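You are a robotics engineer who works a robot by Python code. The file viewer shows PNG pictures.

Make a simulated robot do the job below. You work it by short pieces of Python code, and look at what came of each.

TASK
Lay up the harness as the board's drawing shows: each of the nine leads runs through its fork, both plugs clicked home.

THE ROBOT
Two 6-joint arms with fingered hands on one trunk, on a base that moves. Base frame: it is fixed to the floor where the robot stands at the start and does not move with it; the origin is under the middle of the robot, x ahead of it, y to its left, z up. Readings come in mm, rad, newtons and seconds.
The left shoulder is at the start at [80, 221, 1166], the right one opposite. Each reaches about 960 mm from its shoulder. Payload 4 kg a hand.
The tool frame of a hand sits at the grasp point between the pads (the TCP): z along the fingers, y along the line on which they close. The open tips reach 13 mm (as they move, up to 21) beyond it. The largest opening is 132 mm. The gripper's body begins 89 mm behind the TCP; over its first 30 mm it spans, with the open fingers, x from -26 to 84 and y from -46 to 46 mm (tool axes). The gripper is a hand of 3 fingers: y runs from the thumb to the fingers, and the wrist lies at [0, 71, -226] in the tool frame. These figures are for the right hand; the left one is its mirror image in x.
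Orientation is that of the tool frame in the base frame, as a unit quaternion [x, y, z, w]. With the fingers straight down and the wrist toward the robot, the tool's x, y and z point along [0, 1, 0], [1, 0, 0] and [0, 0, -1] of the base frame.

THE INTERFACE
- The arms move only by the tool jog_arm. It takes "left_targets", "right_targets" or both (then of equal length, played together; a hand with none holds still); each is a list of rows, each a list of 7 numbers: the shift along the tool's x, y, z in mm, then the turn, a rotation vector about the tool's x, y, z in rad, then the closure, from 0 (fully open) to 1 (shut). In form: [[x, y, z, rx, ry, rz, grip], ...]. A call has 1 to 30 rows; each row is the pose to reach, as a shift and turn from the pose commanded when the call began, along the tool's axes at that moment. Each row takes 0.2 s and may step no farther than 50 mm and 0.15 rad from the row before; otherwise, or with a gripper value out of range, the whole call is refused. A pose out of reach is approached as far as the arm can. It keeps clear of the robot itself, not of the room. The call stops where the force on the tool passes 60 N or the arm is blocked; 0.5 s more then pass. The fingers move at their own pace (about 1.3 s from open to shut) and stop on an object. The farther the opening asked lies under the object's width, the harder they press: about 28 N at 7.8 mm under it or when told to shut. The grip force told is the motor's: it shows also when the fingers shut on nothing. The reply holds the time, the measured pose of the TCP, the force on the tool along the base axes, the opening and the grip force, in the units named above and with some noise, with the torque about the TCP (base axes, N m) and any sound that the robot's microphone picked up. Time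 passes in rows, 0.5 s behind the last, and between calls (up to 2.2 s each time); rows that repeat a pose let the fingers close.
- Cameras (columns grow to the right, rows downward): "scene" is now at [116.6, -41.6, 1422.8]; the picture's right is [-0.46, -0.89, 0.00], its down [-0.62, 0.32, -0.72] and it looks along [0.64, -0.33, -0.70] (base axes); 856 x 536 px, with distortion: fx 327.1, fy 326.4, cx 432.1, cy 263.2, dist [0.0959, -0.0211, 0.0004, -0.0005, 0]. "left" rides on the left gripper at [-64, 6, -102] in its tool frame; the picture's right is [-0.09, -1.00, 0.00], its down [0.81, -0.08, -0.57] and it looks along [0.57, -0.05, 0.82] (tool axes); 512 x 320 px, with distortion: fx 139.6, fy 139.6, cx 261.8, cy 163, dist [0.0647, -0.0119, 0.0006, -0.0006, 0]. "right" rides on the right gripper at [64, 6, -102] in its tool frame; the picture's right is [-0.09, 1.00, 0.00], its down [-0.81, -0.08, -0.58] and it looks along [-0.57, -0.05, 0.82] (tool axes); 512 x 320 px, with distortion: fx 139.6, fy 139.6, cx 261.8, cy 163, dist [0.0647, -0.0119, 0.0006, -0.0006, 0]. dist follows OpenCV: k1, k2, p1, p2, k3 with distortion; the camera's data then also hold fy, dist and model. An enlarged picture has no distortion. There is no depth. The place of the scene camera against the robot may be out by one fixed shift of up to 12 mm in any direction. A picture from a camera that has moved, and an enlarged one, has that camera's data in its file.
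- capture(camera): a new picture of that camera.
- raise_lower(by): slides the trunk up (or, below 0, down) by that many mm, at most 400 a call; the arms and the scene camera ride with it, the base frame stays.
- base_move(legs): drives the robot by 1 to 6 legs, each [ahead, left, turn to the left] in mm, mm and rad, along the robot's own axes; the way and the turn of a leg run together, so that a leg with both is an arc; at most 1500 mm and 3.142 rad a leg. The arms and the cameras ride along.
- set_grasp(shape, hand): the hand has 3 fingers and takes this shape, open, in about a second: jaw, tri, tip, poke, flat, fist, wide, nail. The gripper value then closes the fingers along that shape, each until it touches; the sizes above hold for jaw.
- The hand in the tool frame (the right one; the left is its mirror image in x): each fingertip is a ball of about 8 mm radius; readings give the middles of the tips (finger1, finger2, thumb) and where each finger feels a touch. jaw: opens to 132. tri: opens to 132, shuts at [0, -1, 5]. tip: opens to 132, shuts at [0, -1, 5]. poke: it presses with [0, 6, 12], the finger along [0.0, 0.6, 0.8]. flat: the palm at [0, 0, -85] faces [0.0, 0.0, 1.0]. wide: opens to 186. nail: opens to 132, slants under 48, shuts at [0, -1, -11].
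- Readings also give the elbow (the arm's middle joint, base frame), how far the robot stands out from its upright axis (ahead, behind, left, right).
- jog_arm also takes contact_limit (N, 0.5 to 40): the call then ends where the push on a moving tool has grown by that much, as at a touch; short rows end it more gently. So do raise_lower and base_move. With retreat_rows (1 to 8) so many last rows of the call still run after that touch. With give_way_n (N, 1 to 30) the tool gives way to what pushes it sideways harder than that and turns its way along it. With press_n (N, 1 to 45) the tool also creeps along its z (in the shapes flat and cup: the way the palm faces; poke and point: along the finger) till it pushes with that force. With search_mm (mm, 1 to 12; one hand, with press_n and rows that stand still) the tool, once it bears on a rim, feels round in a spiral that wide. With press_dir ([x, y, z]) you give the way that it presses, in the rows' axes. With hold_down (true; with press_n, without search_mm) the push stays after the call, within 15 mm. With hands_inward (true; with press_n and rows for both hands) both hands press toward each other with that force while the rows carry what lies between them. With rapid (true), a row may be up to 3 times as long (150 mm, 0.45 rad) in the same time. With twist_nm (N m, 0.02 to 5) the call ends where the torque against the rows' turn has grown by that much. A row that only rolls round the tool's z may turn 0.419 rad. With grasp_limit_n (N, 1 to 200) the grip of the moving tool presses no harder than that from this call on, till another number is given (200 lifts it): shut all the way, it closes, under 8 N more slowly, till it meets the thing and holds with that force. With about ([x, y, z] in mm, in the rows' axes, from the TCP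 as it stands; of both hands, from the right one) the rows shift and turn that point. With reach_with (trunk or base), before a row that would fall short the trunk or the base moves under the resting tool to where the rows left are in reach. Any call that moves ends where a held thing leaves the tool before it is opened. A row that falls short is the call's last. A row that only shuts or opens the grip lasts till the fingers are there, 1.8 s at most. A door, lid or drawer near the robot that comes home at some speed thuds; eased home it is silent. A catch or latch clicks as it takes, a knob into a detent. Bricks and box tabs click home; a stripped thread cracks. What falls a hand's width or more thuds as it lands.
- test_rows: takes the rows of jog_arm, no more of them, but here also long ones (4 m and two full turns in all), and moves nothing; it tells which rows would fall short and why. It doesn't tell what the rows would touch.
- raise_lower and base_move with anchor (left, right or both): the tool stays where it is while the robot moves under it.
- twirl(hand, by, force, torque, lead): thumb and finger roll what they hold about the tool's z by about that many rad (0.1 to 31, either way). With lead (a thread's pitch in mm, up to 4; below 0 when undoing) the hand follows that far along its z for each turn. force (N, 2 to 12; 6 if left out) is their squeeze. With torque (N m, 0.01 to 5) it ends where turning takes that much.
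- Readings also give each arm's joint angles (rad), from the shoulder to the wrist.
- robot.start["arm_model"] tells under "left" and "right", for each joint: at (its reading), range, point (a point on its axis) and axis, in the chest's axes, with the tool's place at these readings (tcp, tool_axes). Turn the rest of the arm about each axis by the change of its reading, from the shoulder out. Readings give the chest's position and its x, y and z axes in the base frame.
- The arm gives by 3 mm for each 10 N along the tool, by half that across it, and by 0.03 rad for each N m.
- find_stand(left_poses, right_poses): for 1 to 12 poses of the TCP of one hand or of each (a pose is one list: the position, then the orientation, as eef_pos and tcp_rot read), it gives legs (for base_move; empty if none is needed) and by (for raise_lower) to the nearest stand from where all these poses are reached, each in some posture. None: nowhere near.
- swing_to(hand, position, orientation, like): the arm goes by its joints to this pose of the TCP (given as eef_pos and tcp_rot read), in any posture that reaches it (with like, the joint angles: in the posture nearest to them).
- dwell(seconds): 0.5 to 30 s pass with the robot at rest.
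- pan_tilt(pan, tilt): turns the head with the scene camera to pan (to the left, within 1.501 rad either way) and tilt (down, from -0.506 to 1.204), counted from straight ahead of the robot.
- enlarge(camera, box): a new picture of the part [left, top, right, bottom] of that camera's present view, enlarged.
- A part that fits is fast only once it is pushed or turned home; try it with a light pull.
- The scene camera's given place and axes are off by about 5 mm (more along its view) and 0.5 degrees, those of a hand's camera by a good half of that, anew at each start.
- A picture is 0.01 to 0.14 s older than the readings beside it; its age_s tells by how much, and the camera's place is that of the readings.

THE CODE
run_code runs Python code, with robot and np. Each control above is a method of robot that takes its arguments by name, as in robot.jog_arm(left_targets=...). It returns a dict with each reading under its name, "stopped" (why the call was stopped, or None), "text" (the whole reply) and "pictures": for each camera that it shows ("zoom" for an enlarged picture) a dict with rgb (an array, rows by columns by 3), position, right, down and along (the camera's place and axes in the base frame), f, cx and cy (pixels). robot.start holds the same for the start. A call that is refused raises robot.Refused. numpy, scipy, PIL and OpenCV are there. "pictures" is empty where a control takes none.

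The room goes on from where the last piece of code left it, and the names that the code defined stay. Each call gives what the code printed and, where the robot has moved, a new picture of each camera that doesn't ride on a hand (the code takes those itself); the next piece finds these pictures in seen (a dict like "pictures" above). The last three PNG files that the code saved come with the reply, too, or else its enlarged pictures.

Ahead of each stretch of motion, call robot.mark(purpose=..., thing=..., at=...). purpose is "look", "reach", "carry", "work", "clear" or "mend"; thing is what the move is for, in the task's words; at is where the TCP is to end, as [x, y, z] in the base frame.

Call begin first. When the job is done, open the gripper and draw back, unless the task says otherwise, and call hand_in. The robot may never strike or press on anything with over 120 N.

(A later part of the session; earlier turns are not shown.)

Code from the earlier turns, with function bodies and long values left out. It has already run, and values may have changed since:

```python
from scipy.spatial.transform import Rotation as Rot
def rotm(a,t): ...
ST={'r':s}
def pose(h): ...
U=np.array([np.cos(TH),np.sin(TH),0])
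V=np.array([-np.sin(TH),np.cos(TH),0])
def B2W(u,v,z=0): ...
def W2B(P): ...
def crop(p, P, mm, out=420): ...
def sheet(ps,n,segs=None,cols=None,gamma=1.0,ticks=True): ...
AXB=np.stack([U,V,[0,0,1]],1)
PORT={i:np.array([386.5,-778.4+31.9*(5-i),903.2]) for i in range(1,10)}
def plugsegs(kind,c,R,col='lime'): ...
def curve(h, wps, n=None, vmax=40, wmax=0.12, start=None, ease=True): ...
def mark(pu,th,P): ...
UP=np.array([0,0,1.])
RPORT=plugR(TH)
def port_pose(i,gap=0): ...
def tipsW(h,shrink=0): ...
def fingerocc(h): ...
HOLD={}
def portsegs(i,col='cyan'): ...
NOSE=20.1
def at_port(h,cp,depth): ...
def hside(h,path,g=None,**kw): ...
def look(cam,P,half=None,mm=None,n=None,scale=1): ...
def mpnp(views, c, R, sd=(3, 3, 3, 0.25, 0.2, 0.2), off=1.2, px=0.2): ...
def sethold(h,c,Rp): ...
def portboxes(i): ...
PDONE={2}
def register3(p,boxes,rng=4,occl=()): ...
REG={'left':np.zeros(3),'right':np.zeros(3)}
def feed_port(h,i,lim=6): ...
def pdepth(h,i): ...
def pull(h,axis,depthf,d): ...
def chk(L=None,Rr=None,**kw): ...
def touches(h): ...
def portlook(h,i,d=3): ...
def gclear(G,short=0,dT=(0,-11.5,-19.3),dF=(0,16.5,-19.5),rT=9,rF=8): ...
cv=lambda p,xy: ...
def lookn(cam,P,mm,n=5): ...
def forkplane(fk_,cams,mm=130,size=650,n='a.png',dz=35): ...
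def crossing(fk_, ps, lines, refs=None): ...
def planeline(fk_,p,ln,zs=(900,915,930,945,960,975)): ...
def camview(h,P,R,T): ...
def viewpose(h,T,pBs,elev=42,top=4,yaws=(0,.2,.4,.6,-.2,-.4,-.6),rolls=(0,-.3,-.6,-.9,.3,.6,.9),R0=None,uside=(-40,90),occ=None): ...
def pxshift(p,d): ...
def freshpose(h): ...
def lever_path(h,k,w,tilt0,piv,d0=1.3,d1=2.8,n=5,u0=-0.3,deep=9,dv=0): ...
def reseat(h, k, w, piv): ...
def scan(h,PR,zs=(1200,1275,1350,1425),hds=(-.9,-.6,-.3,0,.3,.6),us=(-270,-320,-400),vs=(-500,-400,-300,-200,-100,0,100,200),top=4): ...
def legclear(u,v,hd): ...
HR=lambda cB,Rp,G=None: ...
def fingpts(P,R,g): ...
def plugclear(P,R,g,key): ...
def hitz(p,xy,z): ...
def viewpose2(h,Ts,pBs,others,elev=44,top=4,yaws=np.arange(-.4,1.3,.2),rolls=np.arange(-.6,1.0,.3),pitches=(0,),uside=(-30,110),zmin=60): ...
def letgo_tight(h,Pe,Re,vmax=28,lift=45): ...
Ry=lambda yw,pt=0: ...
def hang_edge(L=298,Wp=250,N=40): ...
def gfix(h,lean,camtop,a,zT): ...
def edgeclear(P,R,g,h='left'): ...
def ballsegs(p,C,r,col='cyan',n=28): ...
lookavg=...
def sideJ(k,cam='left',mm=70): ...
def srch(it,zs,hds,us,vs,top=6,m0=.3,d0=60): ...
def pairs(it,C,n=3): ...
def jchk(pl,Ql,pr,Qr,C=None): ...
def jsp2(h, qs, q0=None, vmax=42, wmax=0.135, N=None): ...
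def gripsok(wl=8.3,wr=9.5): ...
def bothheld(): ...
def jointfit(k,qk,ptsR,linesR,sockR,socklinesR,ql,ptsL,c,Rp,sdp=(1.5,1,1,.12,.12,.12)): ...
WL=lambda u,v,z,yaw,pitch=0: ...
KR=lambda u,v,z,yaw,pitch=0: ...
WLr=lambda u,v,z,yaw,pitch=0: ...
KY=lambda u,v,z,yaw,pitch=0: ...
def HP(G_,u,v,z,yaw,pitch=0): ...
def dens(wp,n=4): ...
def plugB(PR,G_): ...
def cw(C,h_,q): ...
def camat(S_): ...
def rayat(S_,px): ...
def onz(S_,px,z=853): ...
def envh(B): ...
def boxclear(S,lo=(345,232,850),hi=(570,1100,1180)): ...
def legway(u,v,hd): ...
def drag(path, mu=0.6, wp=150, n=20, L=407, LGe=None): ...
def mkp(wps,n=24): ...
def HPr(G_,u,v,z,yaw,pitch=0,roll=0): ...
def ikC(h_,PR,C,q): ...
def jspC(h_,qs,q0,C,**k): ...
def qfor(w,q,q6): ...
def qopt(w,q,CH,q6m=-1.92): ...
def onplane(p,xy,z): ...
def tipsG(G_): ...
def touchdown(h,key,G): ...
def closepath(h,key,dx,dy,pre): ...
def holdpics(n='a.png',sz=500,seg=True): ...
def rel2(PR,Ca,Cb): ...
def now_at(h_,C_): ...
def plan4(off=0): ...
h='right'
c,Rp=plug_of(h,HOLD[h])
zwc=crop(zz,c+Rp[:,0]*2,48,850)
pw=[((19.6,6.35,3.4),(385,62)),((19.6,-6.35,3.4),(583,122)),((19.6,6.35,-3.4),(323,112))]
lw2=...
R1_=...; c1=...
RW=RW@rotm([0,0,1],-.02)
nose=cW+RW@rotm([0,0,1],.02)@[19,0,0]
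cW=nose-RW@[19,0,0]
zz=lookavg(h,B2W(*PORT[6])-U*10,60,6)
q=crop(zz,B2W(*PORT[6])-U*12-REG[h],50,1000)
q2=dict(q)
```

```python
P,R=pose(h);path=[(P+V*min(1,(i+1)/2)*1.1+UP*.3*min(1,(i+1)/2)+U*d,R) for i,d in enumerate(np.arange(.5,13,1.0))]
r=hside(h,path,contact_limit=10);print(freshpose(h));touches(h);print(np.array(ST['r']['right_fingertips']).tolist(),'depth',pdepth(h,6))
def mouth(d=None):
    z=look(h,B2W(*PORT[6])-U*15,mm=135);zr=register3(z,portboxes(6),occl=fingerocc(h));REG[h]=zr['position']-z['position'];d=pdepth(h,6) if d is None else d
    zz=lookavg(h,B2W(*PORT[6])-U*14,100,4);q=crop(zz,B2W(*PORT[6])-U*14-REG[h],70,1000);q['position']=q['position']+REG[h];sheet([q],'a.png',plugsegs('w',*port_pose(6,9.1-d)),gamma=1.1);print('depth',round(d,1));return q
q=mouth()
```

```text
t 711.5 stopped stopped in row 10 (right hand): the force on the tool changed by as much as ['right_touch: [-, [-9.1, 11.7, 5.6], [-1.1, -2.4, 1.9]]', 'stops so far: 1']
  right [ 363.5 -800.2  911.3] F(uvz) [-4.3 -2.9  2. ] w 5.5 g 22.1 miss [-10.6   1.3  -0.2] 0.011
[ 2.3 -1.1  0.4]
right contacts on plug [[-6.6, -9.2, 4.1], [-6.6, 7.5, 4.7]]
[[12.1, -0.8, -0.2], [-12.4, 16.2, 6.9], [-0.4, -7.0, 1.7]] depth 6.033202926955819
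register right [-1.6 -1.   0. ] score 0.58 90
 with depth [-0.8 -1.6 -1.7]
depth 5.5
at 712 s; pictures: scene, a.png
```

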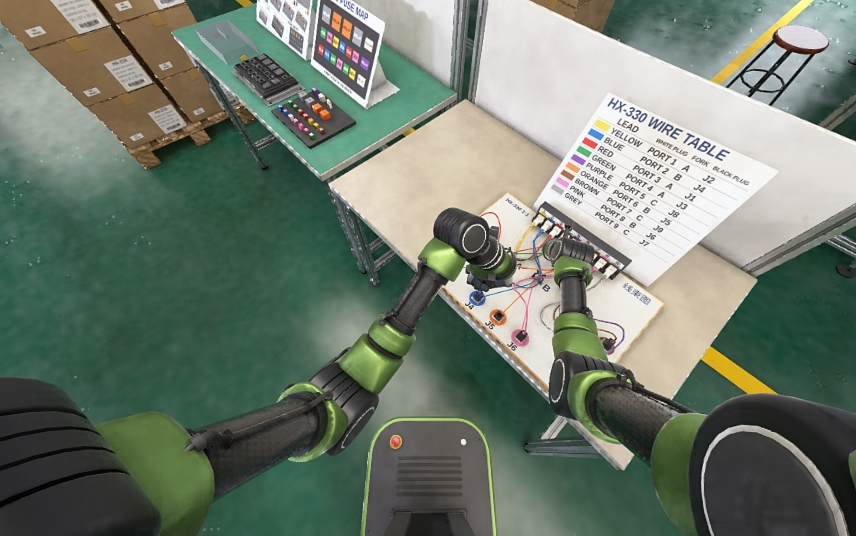

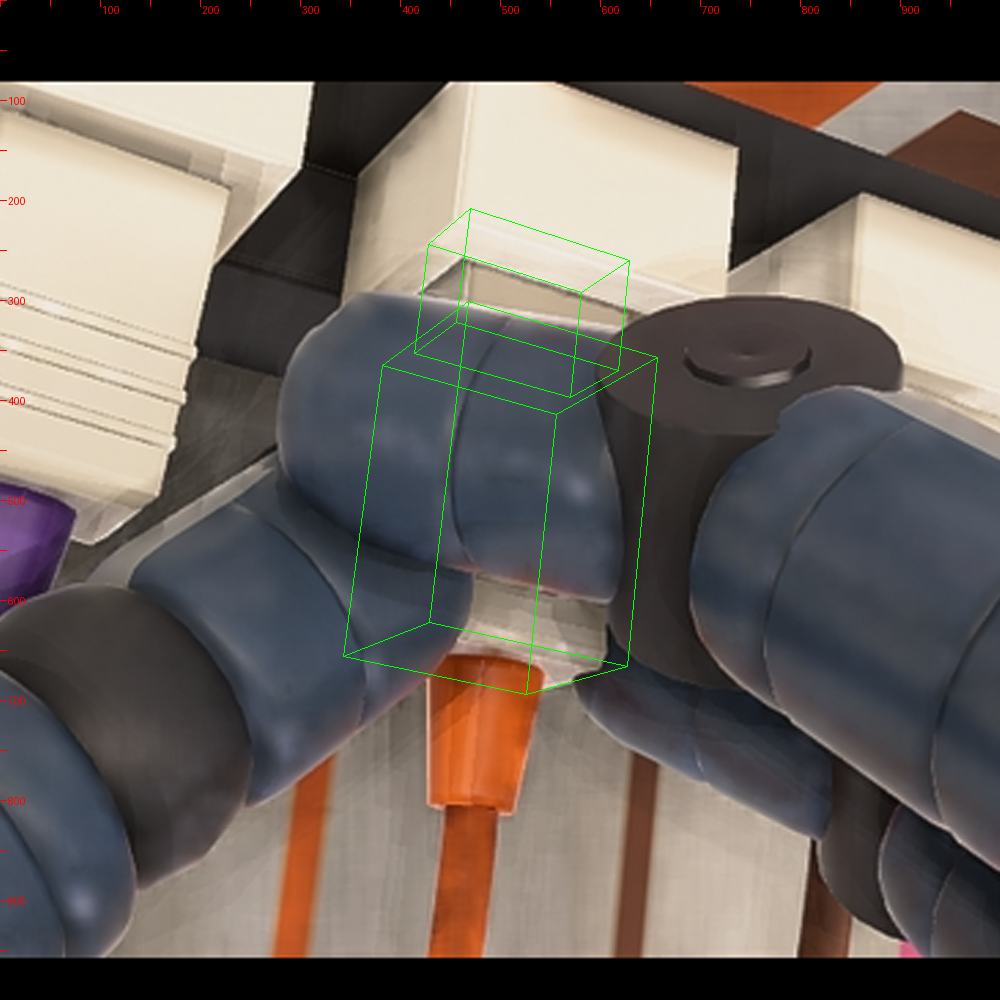

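```python
P,R=pose(h);path=[(P-V*.3*min(1,(i+1)/2)+UP*.3*min(1,(i+1)/2)+U*d,R) for i,d in enumerate(np.arange(1,12,1.0))]
r=hside(h,path,contact_limit=10);print(freshpose(h));touches(h);print(np.array(ST['r']['right_fingertips']).tolist(),[l for l in r['text'].split('\n') if 'sound' in l or 'snap' in l or 'click' in l])
q=mouth()
```

```text
t 713.8 stopped stopped in row 9 (right hand): the force on the tool changed by as much as  ['right_touch: [-, [-9.6, 11.9, 5.2], [-1.7, -1.9, 1.3]]', 'stops so far: 1']
  right [ 364.4 -800.8  910.3] F(uvz) [-5.6 -2.   2.8] w 5.6 g 22.1 miss [-12.4   0.8  -1.7] 0.004
[ 1.  -1.   0.4]
right contacts on plug [[-7.2, -9.5, 4.1], [-7.4, 6.9, 4.9]]
[[12.1, -0.8, -0.2], [-12.4, 16.2, 6.9], [0.0, -7.6, 1.6]] []
register right [ 0.1 -0.5  0.2] score 0.55 94
 with depth [ 0.5 -0.8 -1. ]
depth 6.3
at 714 s; pictures: scene, a.png
```

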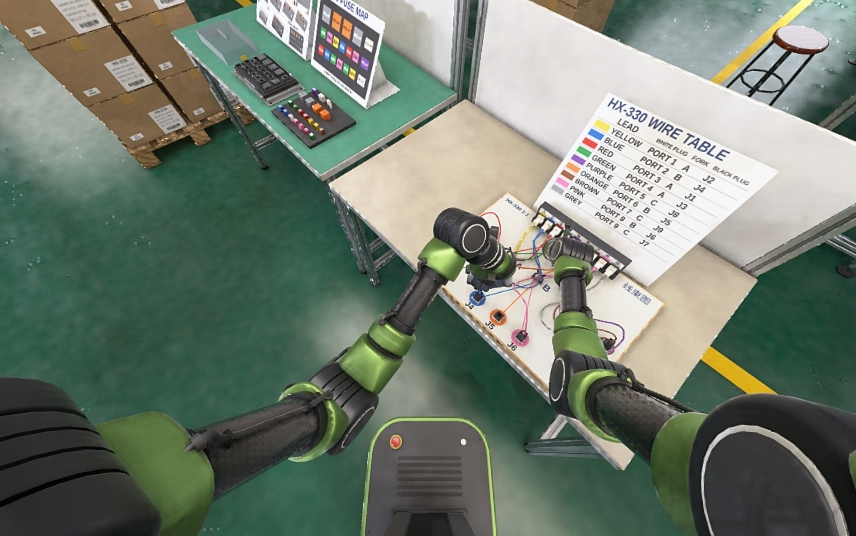

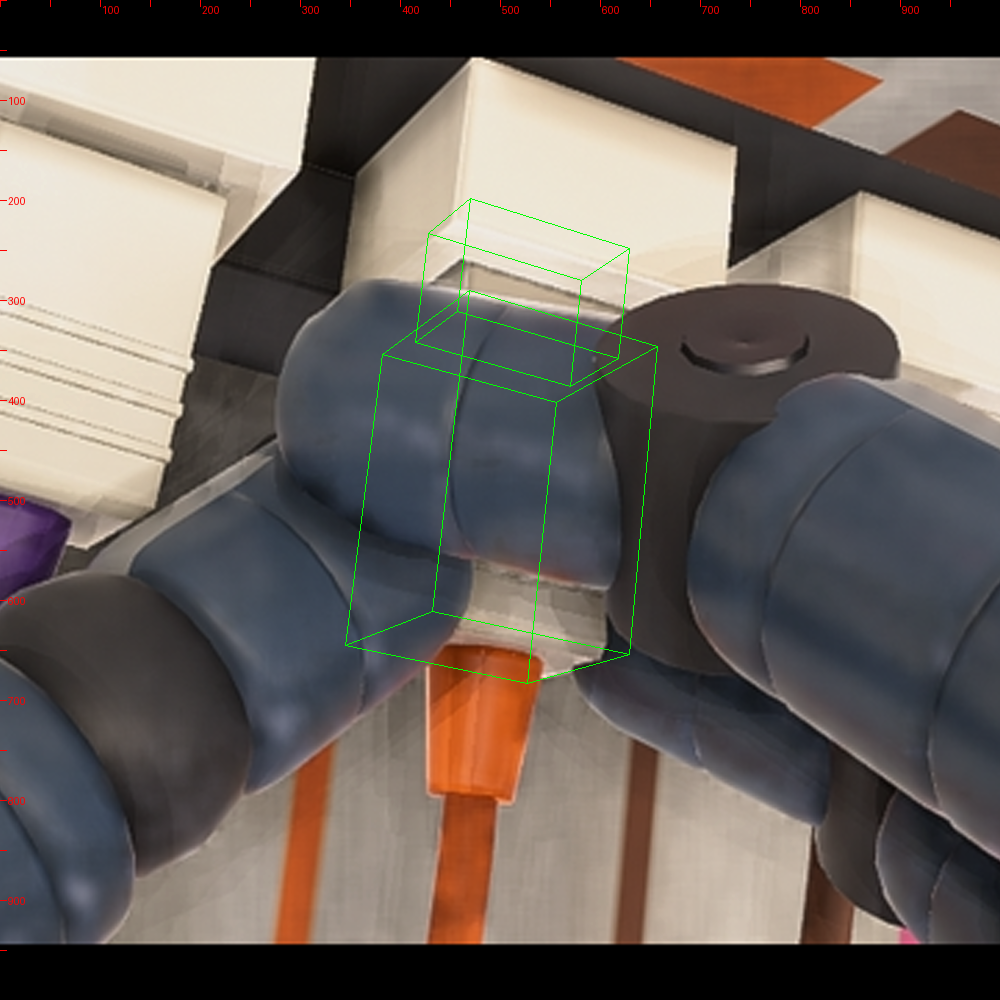

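```python
P,R=pose(h);y=R[:,1]*4.7;print(AXB.T@y)
cP=B2W(*PORT[6])-REG[h]+U*(5.0-NOSE)
path=[(P+y*.5-U*2,R),(P+y*.95-U*3,R),(P+y-U*3.2,R),(P+y-U*3.5,R),(P+y-U*5.5,R),(P+y-U*8.5-UP*.5,R),(P+y-U*11-UP*1.5,R)]
mark('work','orange white plug: take it by its rear',path[-1][0])
r=hside(h,path,[1,.99,.95,.905,.88,.875,.875]);print(freshpose(h),np.array(ST['r']['right_fingertips']).tolist())
q=mouth(5.0);cP=B2W(*PORT[6])-REG[h]+U*(5.0-NOSE);print([(RPORT.T@(t-cP)).round(1).tolist() for t,_ in tipsW(h)])
```

```text
[ 0.81 -4.06  2.22]
t 716.0 stopped  ['stops so far: 1']
  right [ 355.3 -806.7  912.3] F(uvz) [ 1.2 -1.2  0.5] w 17.5 g 0.1 miss [ 0.1 -0.9  0.9] 0.014
[2.4 0.2 0.7] [[11.8, 16.3, 6.0], [-11.9, 15.0, 4.7], [0.1, -18.5, 3.7]]
register right [-1.1 -0.3 -0.2] score 0.47 197
 with depth [-0.8 -0.4 -1.4]
depth 5.0
[[0.4, -6.4, 19.6], [-16.0, -16.0, 5.3], [-14.9, 18.7, -2.6]]
at 716 s; pictures: scene, a.png
```

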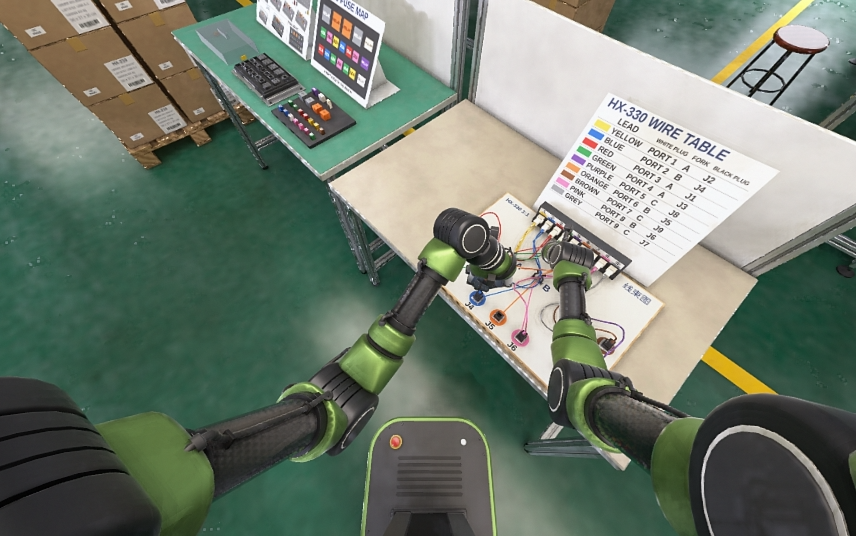

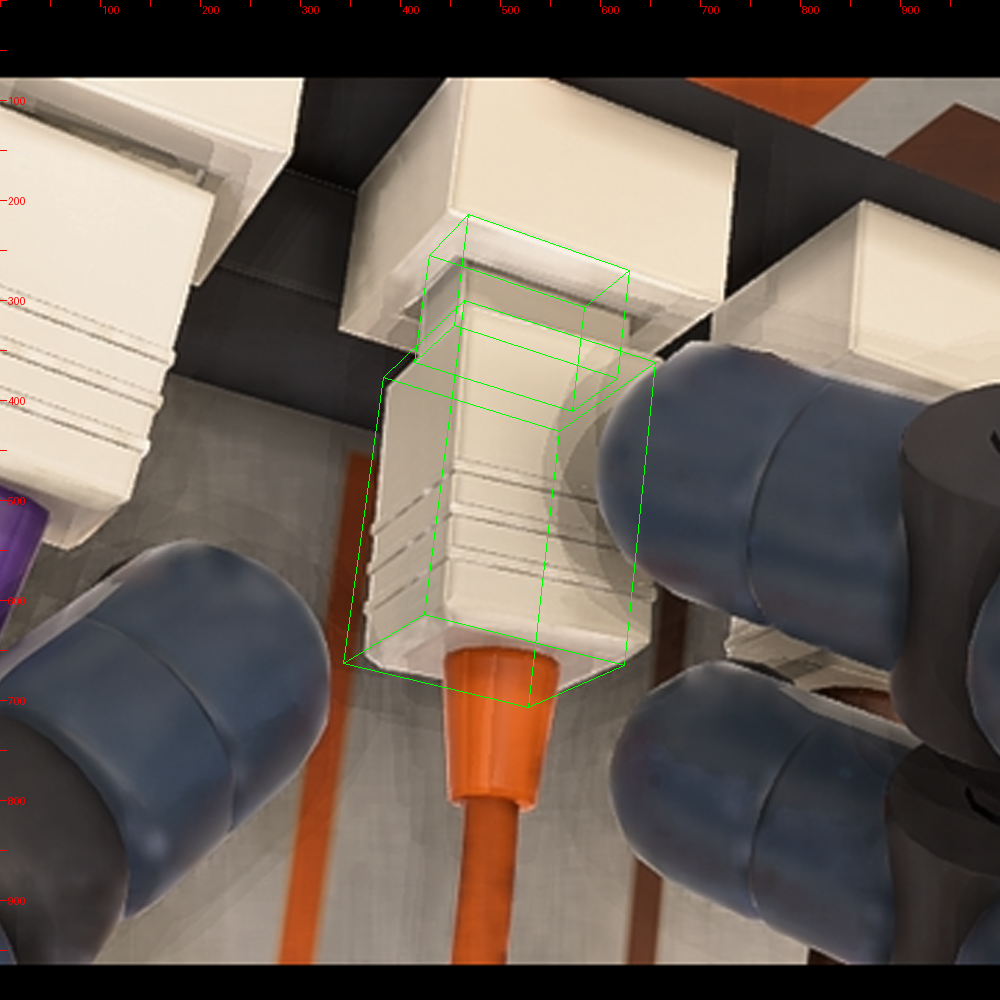

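```python
pw=[((-9.7,7.25,7.25),(444,604)),((-9.7,-7.25,7.25),(653,642)),((-9.7,7.25,-7.25),(365,654)),((11,7.25,7.25),(464,304)),((11,7.25,-7.25),(387,385))]
lw2=[((-11,0,0),(-21,0,0),[(501,675),(492,800)]),((19.6,-6.35,3.4),(11,-6.35,3.4),[(632,335)])]
cO,RO=mpnp([(q,pw,lw2)],*port_pose(6,4.1),sd=(2,2,.8,.08,.1,.15));print(W2B(cO),Rot.from_matrix(AXB.T@RO).as_euler('ZYX').round(3),'depth',(cO+RO[:,0]*NOSE-B2W(*PORT[6]))@U)
zz=lookavg(h,B2W(*PORT[5])-U*14,100,4);q5=crop(zz,B2W(*PORT[5])-U*12-REG[h],60,900);q5['position']=q5['position']+REG[h]
sheet([q5],'b.png',plugsegs('w',*port_pose(5,0))+portsegs(5),gamma=1.2);sheet([q],'a.png',plugsegs('w',cO,RO),gamma=1.1)
print([(RPORT.T@(t+REG[h]-cO)).round(1).tolist() for t,_ in tipsW(h)])
```

```text
pnp d [-0.2 -0.6  1. ] [-0.025, 0.01, 0.05] off [] sd [0.31 0.28 0.67 0.01 0.01 0.01] res [ 0.  -0.  -0.4  0.   0.1  0.2  0.2 -0.   0.2 -0.1  0.   0.1 -0.5]
[ 371.17 -810.89  904.2 ] [ 0.05  0.01 -0.03] depth 4.746132767989003
[[0.6, -5.8, 18.6], [-15.8, -15.4, 4.3], [-14.6, 19.2, -3.6]]
at 716 s; pictures: b.png, a.png
```

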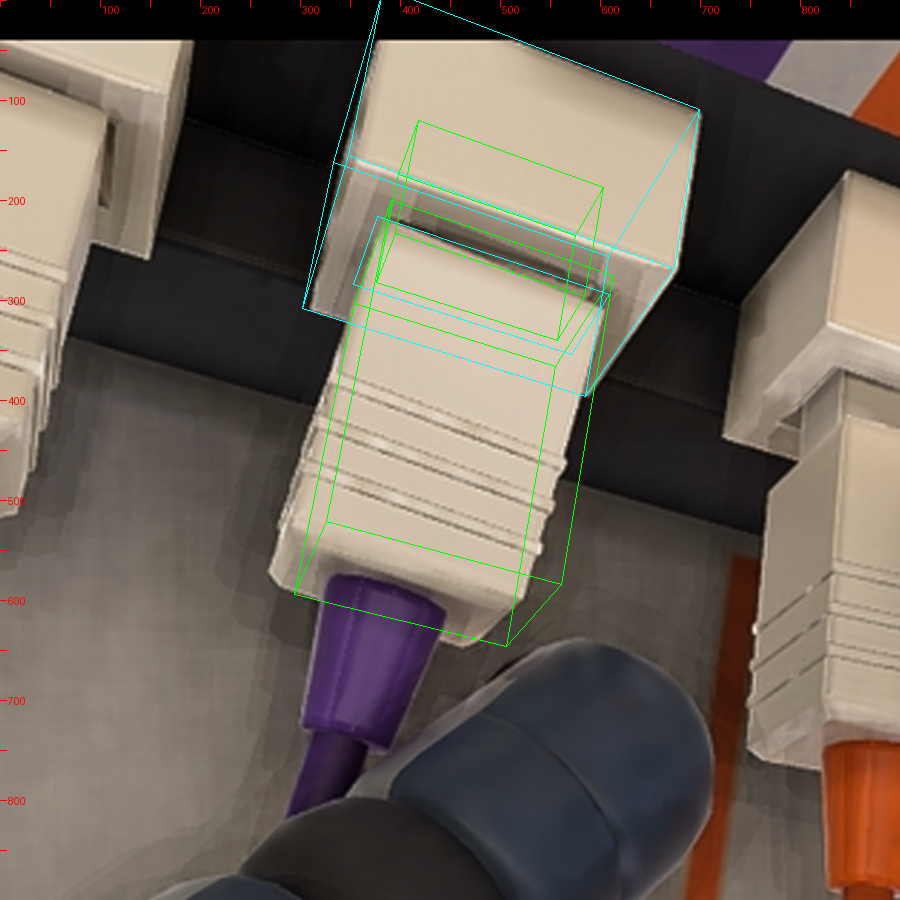

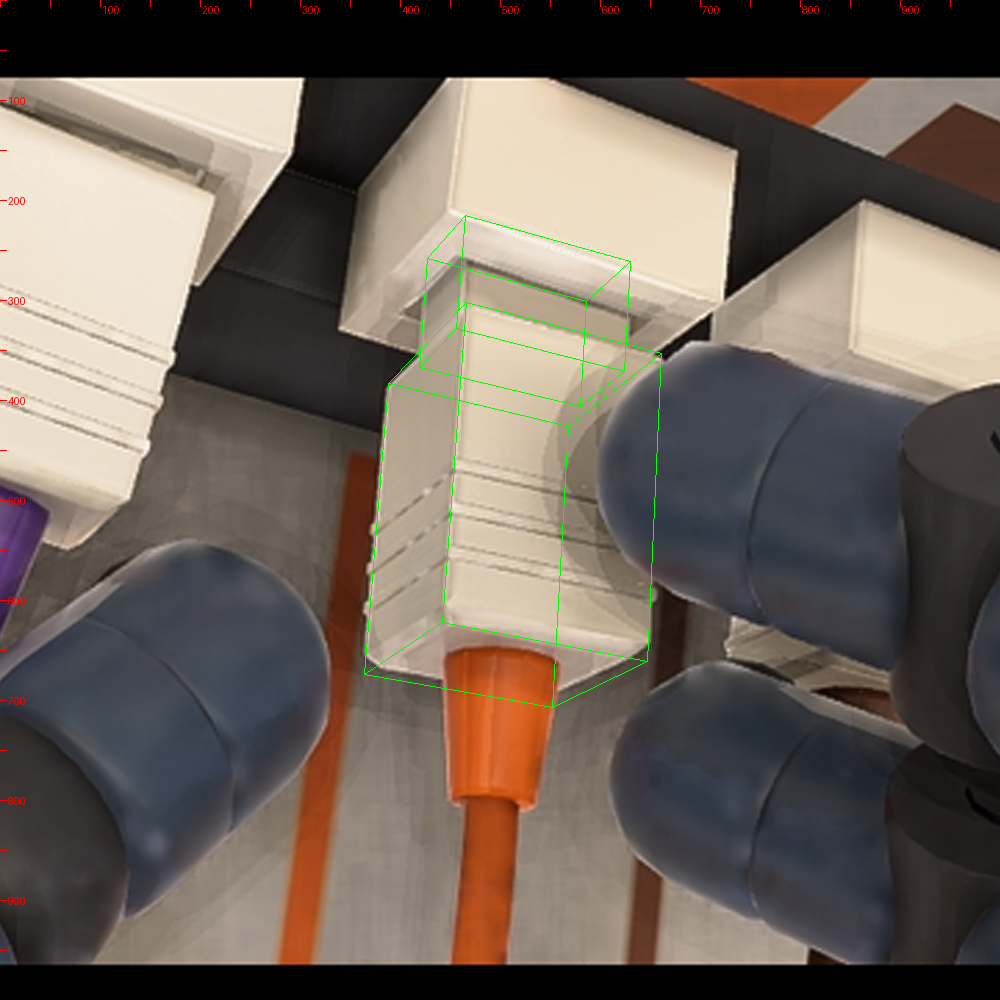

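```python
P,R=pose(h);cH=cO-REG[h];ax=B2W(*PORT[6])-REG[h]
Q=rotm([0,0,1],.11)@Rot.from_rotvec(V*-.09).as_matrix();Rn=Q@R
TT=np.array([(0.1,-10.3,2.8),(-12,9.8,4.6),(12,8.6,4.8)])
m=(TT[0]+TT[1])/2;tgt=ax+U*((cH-ax)@U-15.6)+UP*2.2-V*.4;Pn=tgt-Rn@m
print((RPORT.T@((Pn+TT@Rn.T)-(ax+U*((cH-ax)@U))).T).T.round(1),(AXB.T@(Pn-P)).round(1),(AXB.T@Rn[:,2]).round(2))
path=curve(h,[(Pn,Rn)],n=3);path+=[path[-1]]*2
print(chk(None,path))
r=hside(h,path,[.885,.905,.935,.97,.99],grasp_limit_n=16);print(freshpose(h),np.array(ST['r']['right_fingertips']).tolist())
q=mouth(4.7);HOLD[h]=None;sethold(h,B2W(*PORT[6])-REG[h]+U*(4.7-NOSE),RPORT);touches(h)
```

```text
[[-15.4  11.4   1.8]
 [-15.8 -12.2   2.6]
 [ -3.2   1.4  17.9]] [-1.2 -0.5 -0.1] [ 0.82 -0.11 -0.56]
right 5 rows; joint margin 0.48@2 jump 0.08 clear tips 22@2 fingers 34 body 61 cam 121 arm 185 q_end [ 0.27  0.17  0.    1.16  0.24 -0.63  1.2 ]
arm-arm 96@0
True
t 718.5 stopped  ['right_mean force: [-1.09, -0.34, 0.61]', 'right_touch: [-, [-8.1, 5.1, 11.7], [-3.6, -2.9, 5.7]]', 'stops so far: 1']
  right [ 353.6 -807.4  911.5] F(uvz) [-2.1 -1.   0.5] w 2.9 g 4.5 miss [-3.  -0.4 -1.4] 0.006
[0.3 1.  1.3] [[12.5, 4.8, 3.7], [-11.5, 8.0, 5.4], [0.1, -6.5, 2.6]]
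register right [-0.3 -0.9  0.2] score 0.54 171
 with depth [ 0.9 -1.2 -1.7]
depth 4.7
tips [[-5.6, 4.8, 16.5], [-16.3, -10.7, 1.1], [-15.7, 8.0, 3.4]]
right contacts on plug [[-10.0, -7.1, -1.6], [-14.3, 2.7, 0.9]]
at 719 s; pictures: scene, a.png
```

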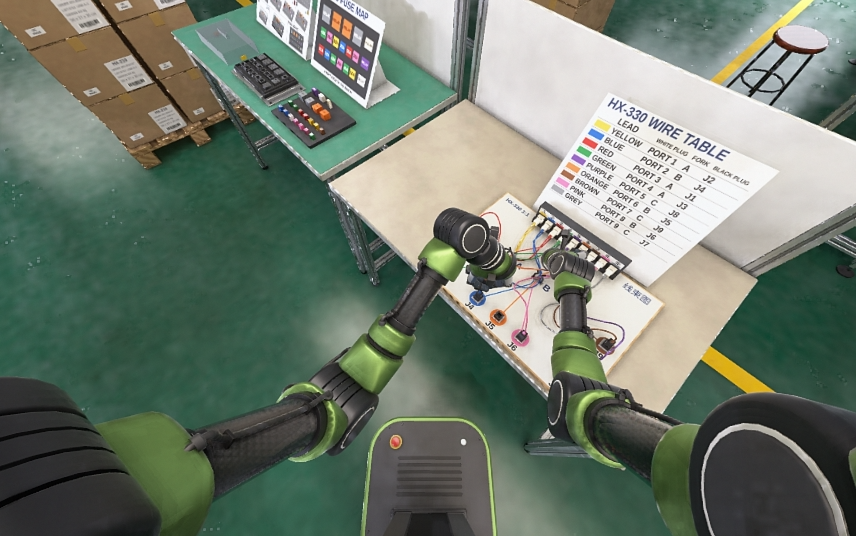

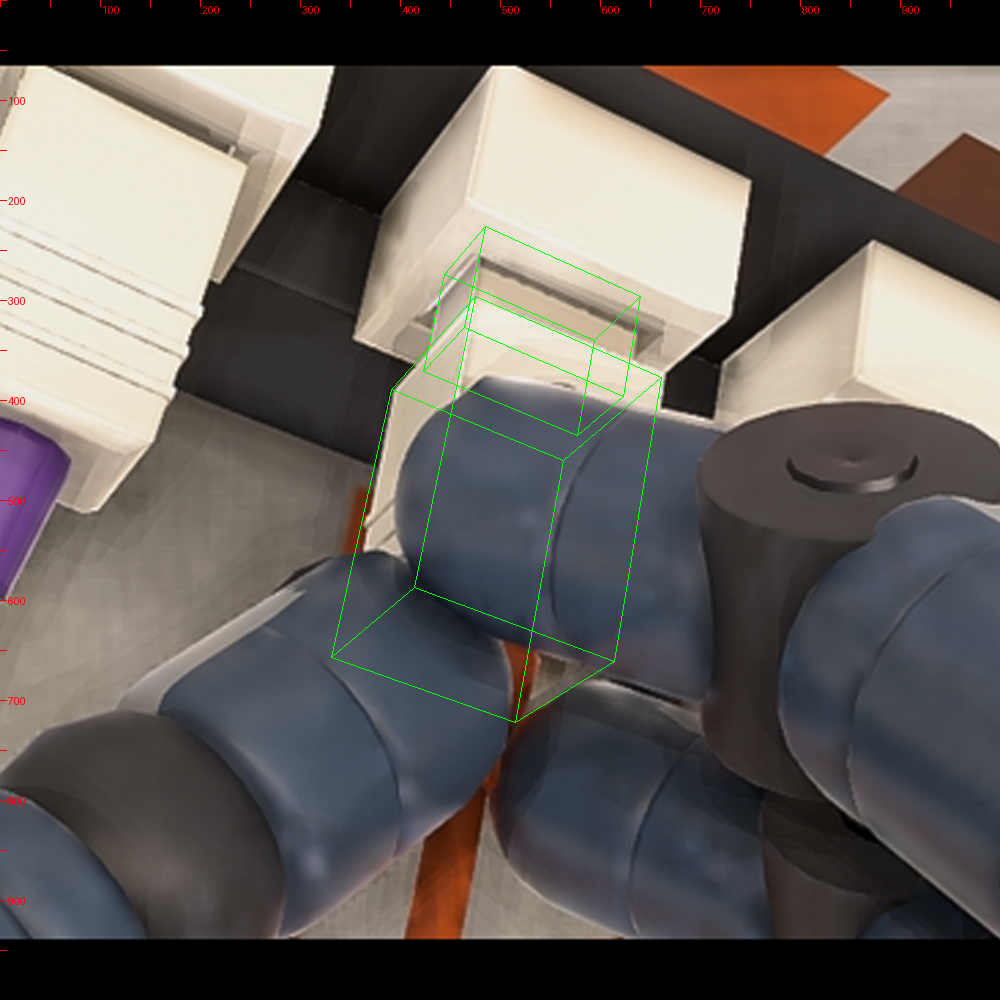

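```python
P,R=pose(h);mark('work','orange white plug: press home in port 6',P+U*5)
r=hside(h,[(P+V*.6-UP*.3,R)]+[(P+V*1.2-UP*.6,R)]*7,1.0,grasp_limit_n=15,press_n=18,press_dir=(R.T@U).tolist());print(freshpose(h),np.array(ST['r']['right_fingertips']).tolist());touches(h)
print([l for l in r['text'].split('\n') if 'sound' in l or 'snap' in l or 'click' in l]);q=mouth(9.1);print(pdepth(h,6))
```

```text
t 722.1 stopped  ['right_mean force: [-18.63, 0.09, 3.77]', 'right_touch: [-, [-7.0, 4.5, 12.4], [-2.2, -3.9, 7.2]]', 'heard: snap', 'stops so far: 1']
  right [ 357.6 -807.9  910.6] F(uvz) [-18.3  -3.4   4.6] w 2.3 g 4.0 miss [ 3.7 -2.8 -1.6] 0.01
[-0.1  1.4  0.6] [[11.6, 4.0, 3.1], [-11.7, 7.3, 4.1], [0.1, -6.5, 2.6]]
right contacts on plug [[-9.0, -6.1, -1.5], [-12.5, 4.1, 0.5]]
['heard: snap']
register right [-0.1 -0.7  0.2] score 0.55 166
 with depth [ 0.6 -1.  -0.7]
depth 9.1
8.02476695969958
at 723 s; pictures: scene, a.png
```

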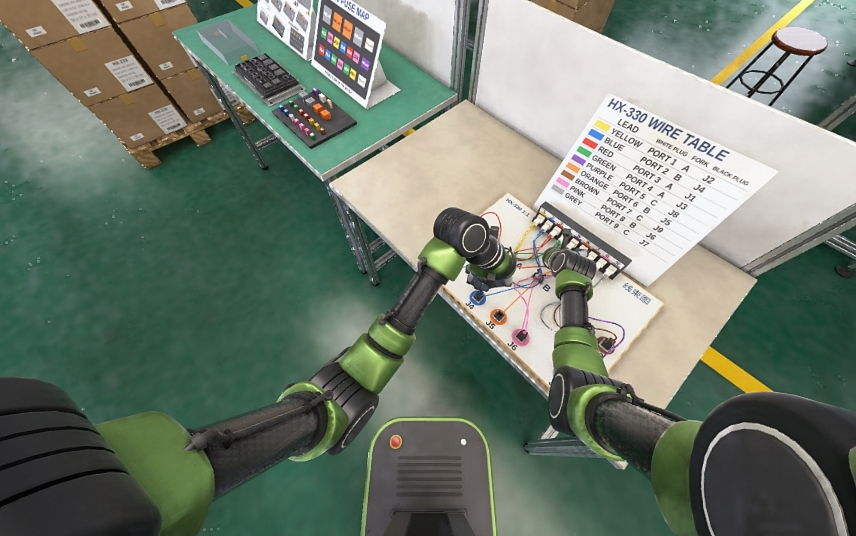

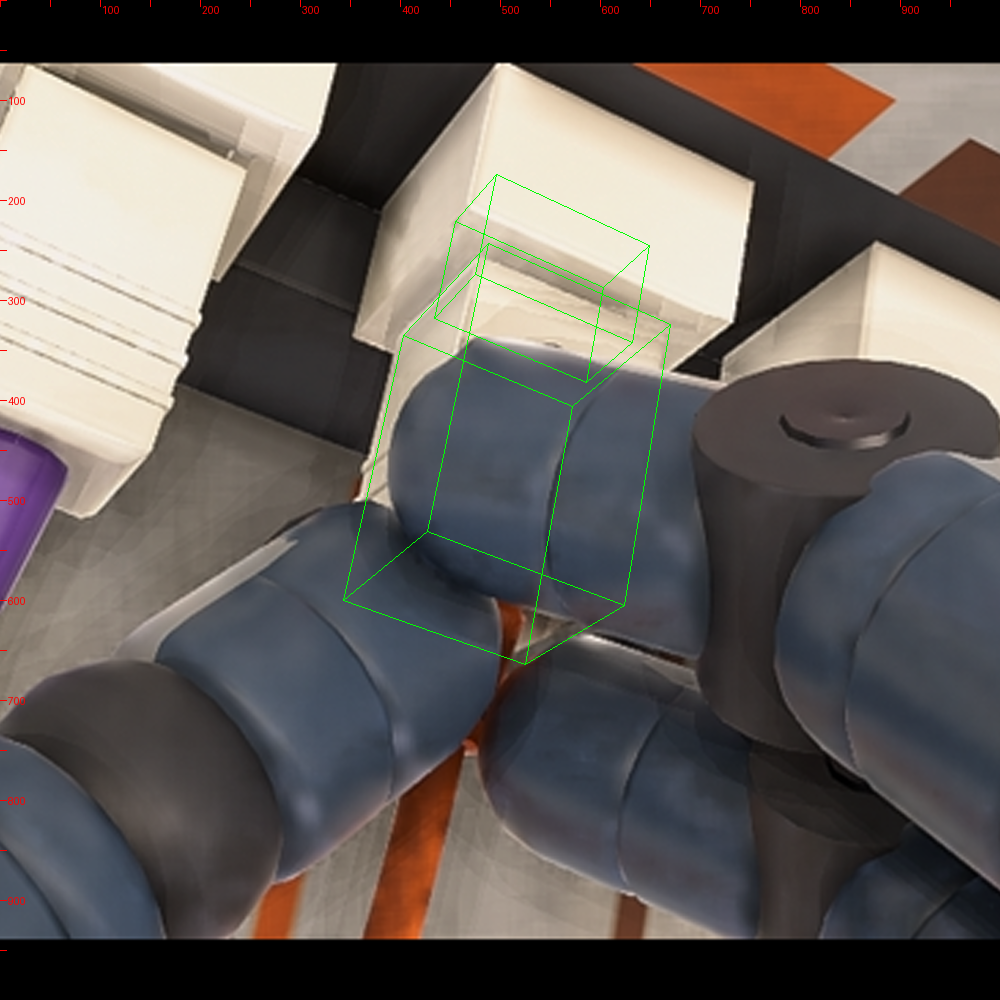

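```python
f=-np.array(r['right_contact_force'])@U;mark('work','orange white plug: light pull',pose(h)[0]-U*2)
okp=pull(h,U,lambda:round(pdepth(h,6),1),(f+3.0)/1.62);print(okp,freshpose(h),np.array(ST['r']['right_fingertips']).tolist());touches(h)
q=mouth(9.1)
sheet([q5],'b.png',None,gamma=1.0)
zz=lookavg(h,B2W(*PORT[5])+V*12-U*14,110,4);q6=crop(zz,B2W(*PORT[5])+V*16-U*12-REG[h],90,1100);q6['position']=q6['position']+REG[h];sheet([q6],'c.png',None,gamma=1.1)
```

```text
t 724.3 stopped  ['right_mean force: [2.04, 0.02, 1.64]', 'right_touch: [-, [-9.6, 1.3, 6.9], -]', 'stops so far: 1']
  right [ 354.9 -805.6  911. ] F(uvz) [2.3 0.4 2.1] w 0.0 g 14.8 miss [10.6  1.  -0.2] 0.019
pull 2.0 N depth 5.6
True [-1.3  0.3  1.4] [[12.0, 1.5, 3.6], [-11.7, 6.1, 5.3], [-0.3, -4.5, 1.9]]
right contacts on plug [[-15.6, -4.2, -1.7]]
register right [ 0.1 -0.5  0.2] score 0.56 178
 with depth [ 1.3 -1.  -1. ]
depth 9.1
at 725 s; pictures: scene, a.png, b.png, c.png
```

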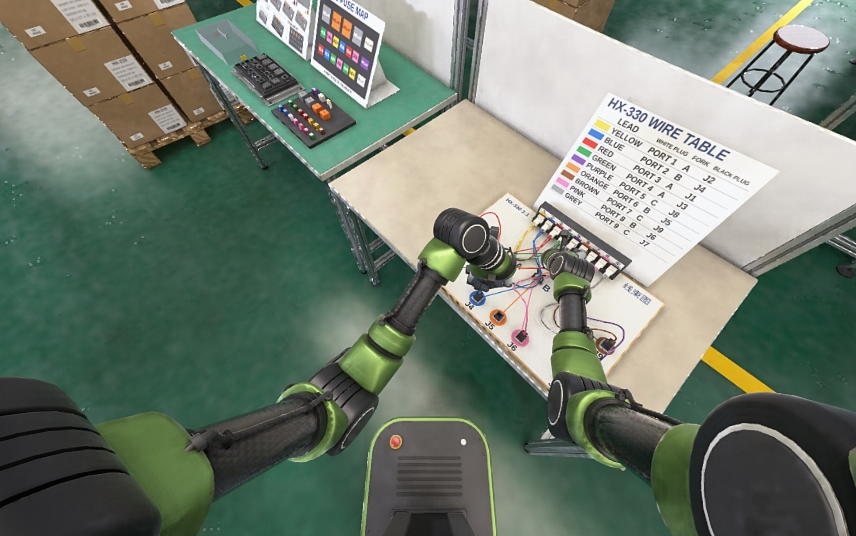

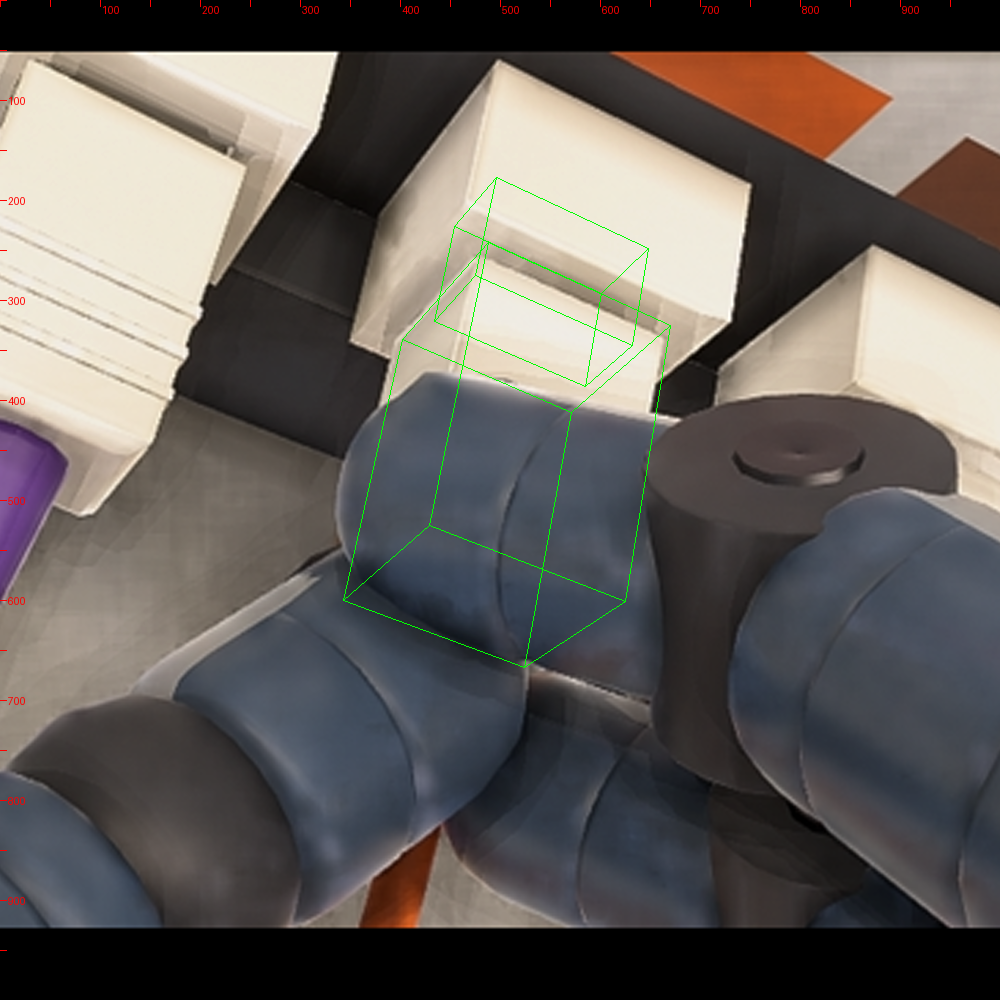

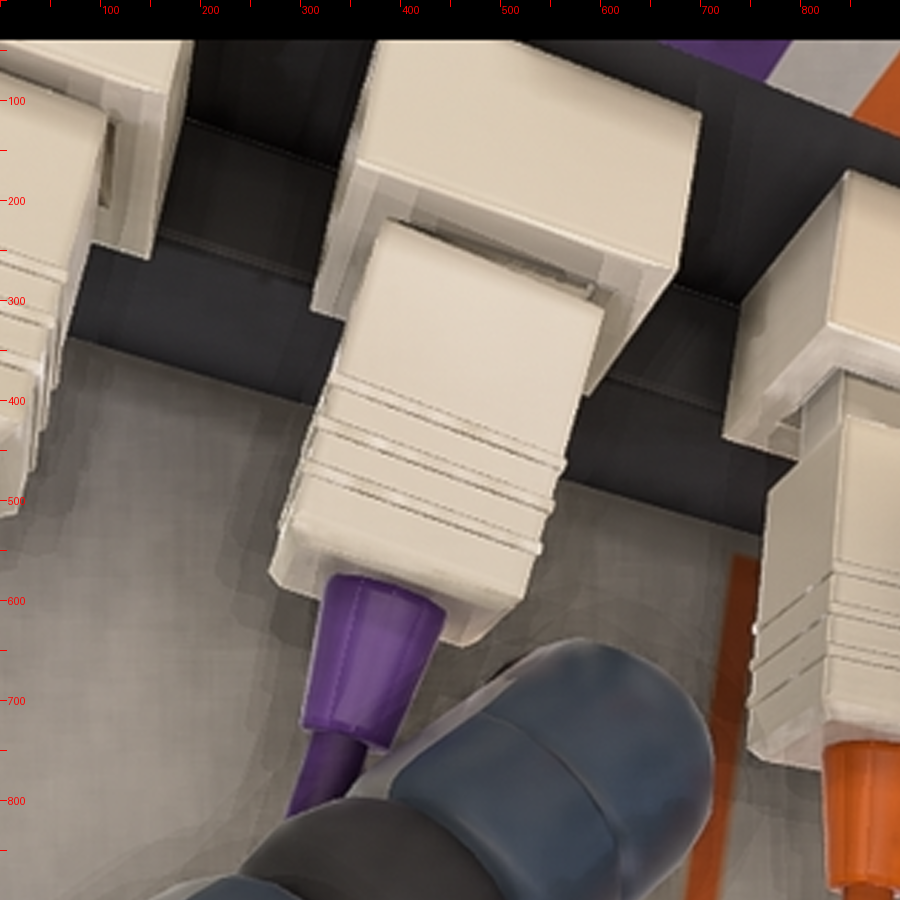

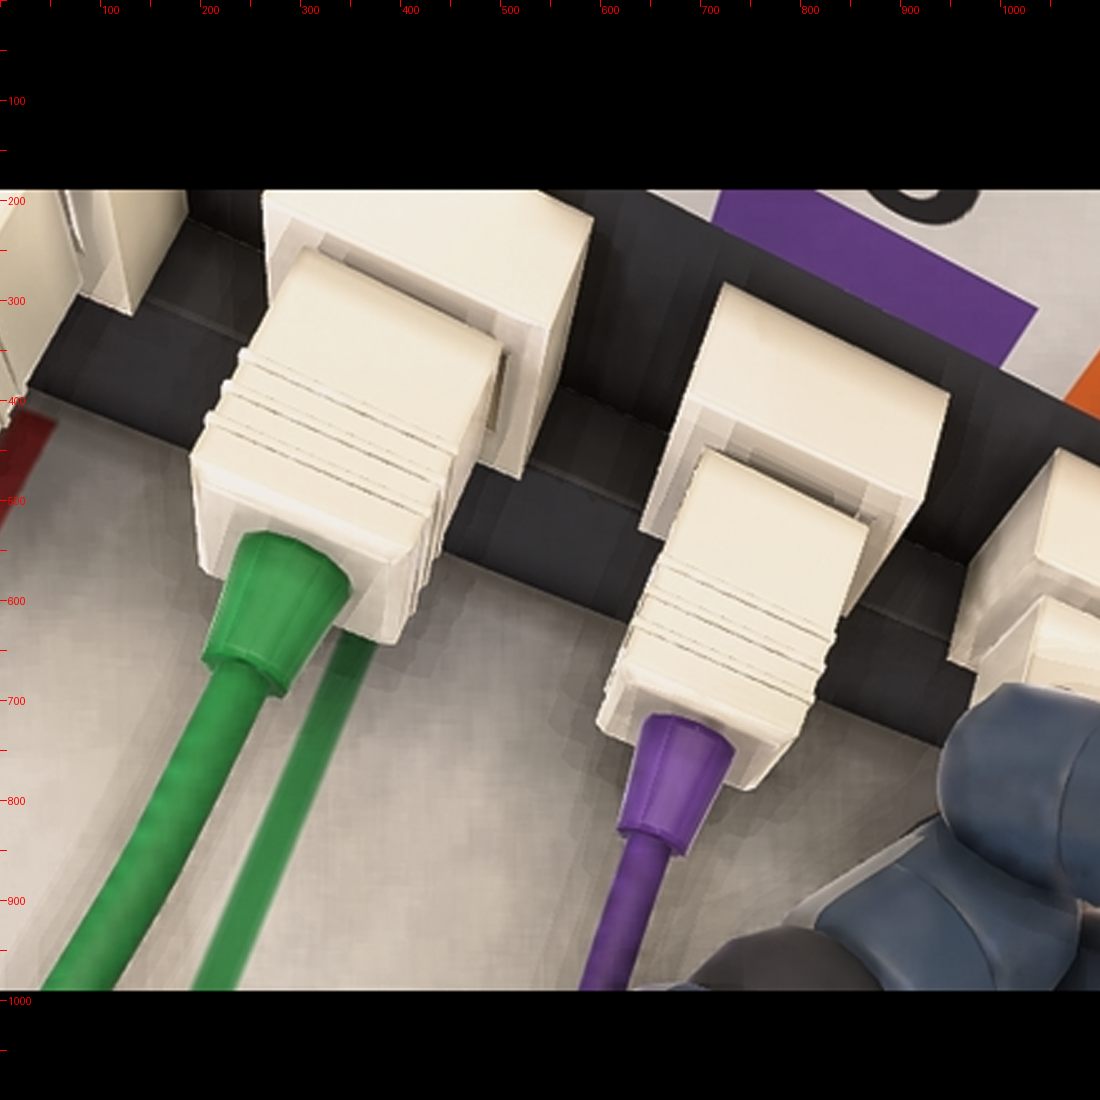

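```python
PDONE.add(6)
def seat(q,i,hp,pw,lw=()):
    c0=B2W(*PORT[i]);cH_,RH_=mpnp([(q,hp,[])],c0,RPORT,sd=(3,3,2,.002,.002,.002))
    q_=dict(q);q_['position']=q['position']+(c0-cH_)
    c_,R_=mpnp([(q_,pw,list(lw))],*port_pose(i,.5),sd=(3,1,1,.05,.15,.15));n_=RPORT.T@(c_+R_[:,0]*11-c0);print('port',i,'shoulder centre',n_.round(1),'yaw,pitch,roll',Rot.from_matrix(RPORT.T@R_).as_euler('ZYX').round(3));return q_,c_,R_
hp5=[((0,10.4,10.4),(694,394)),((0,-10.4,10.4),(921,499)),((0,10.4,-10.4),(638,529)),((0,-10.4,-10.4),(848,615)),((12,10.4,10.4),(724,283)),((12,-10.4,10.4),(950,395))]
pw5=[((11,7.25,7.25),(707,448)),((11,-7.25,7.25),(868,524)),((-9.7,7.25,7.25),(617,660)),((-9.7,-7.25,7.25),(795,738)),((-9.7,7.25,-7.25),(596,722)),((-9.7,-7.25,-7.25),(757,787))]
q_,c5,R5=seat(q6,5,hp5,pw5,[((-11,0,0),(-21,0,0),[(688,742),(653,835)])])
hp4=[((0,-10.4,10.4),(549,324)),((0,-10.4,-10.4),(521,479)),((12,-10.4,10.4),(593,218))]
pw4=[((11,7.25,7.25),(307,247)),((11,-7.25,7.25),(502,344)),((-9.7,7.25,7.25),(191,452)),((-9.7,-7.25,7.25),(412,553)),((-9.7,7.25,-7.25),(200,568)),((-9.7,-7.25,-7.25),(401,641))]
q4_,c4,R4=seat(q6,4,hp4,pw4)
hp5b=[((0,10.4,10.4),(356,158)),((0,-10.4,10.4),(679,269)),((0,10.4,-10.4),(311,311)),((0,-10.4,-10.4),(589,395)),((12,-10.4,10.4),(701,113))]
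pw5b=[((11,7.25,7.25),(384,220)),((11,-7.25,7.25),(604,308)),((-9.7,7.25,7.25),(288,513)),((-9.7,-7.25,7.25),(525,594)),((-9.7,7.25,-7.25),(269,573)),((-9.7,-7.25,-7.25),(472,643))]
seat(q5,5,hp5b,pw5b,[((-11,0,0),(-21,0,0),[(385,607),(346,730)])])
sheet([q_],'a.png',plugsegs('w',c5,R5)+plugsegs('w',c4+(q_['position']-q4_['position']),R4),gamma=1.1)
```

```text
pnp d [ 1.2 -0.5 -1.5] [0.0, 0.0, 0.0] off [] sd [0.52 0.12 0.63 0.   0.   0.  ] res [-0.5 -0.1  0.1  0.2  0.2 -0.  -0.1  0.1  0.2  0.  -0.  -0.1]
pnp d [-1.7  0.9  0.4] [-0.016, -0.101, -0.049] off [] sd [0.36 0.11 0.58 0.01 0.01 0.01] res [-0.  -0.2  0.   0.1  0.2  0.2 -0.2 -0.2  0.2  0.1 -0.2  0.1 -0.  -0.1]
port 5 shoulder centre [-2.3  0.4  1.5] yaw,pitch,roll [-0.05 -0.1  -0.01]
pnp d [ 0.6 -0.4 -0.7] [-0.0, 0.0, 0.0] off [] sd [0.92 0.16 1.15 0.   0.   0.  ] res [ 0.   0.3 -0.1 -0.1  0.1 -0.2]
pnp d [-0.7  0.2  1.1] [0.027, 0.036, -0.016] off [] sd [0.39 0.16 0.59 0.01 0.02 0.01] res [ 0.   0.   0.  -0.1  0.2  0.4 -0.1 -0.4  0.2 -0.1 -0.5  0.2]
port 4 shoulder centre [-1.2  0.   0.7] yaw,pitch,roll [-0.01  0.04  0.03]
pnp d [ 0.3 -0.4 -0.4] [-0.0, 0.0, 0.0] off [] sd [0.43 0.14 0.71 0.   0.   0.  ] res [ 0.1  0.1 -0.1  0.1 -0.  -0.1 -0.   0.1  0.1 -0.1]
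pnp d [-0.8  1.5 -0.8] [-0.003, -0.057, -0.089] off [] sd [0.28 0.12 0.63 0.01 0.01 0.01] res [ 0.2 -0.3 -0.1 -0.1  0.3  0.1 -0.3  0.1 -0.   0.1  0.1  0.1 -0.1  0. ]
port 5 shoulder centre [-1.3  0.6 -0.2] yaw,pitch,roll [-0.09 -0.06 -0.  ]
at 725 s; pictures: a.png
```

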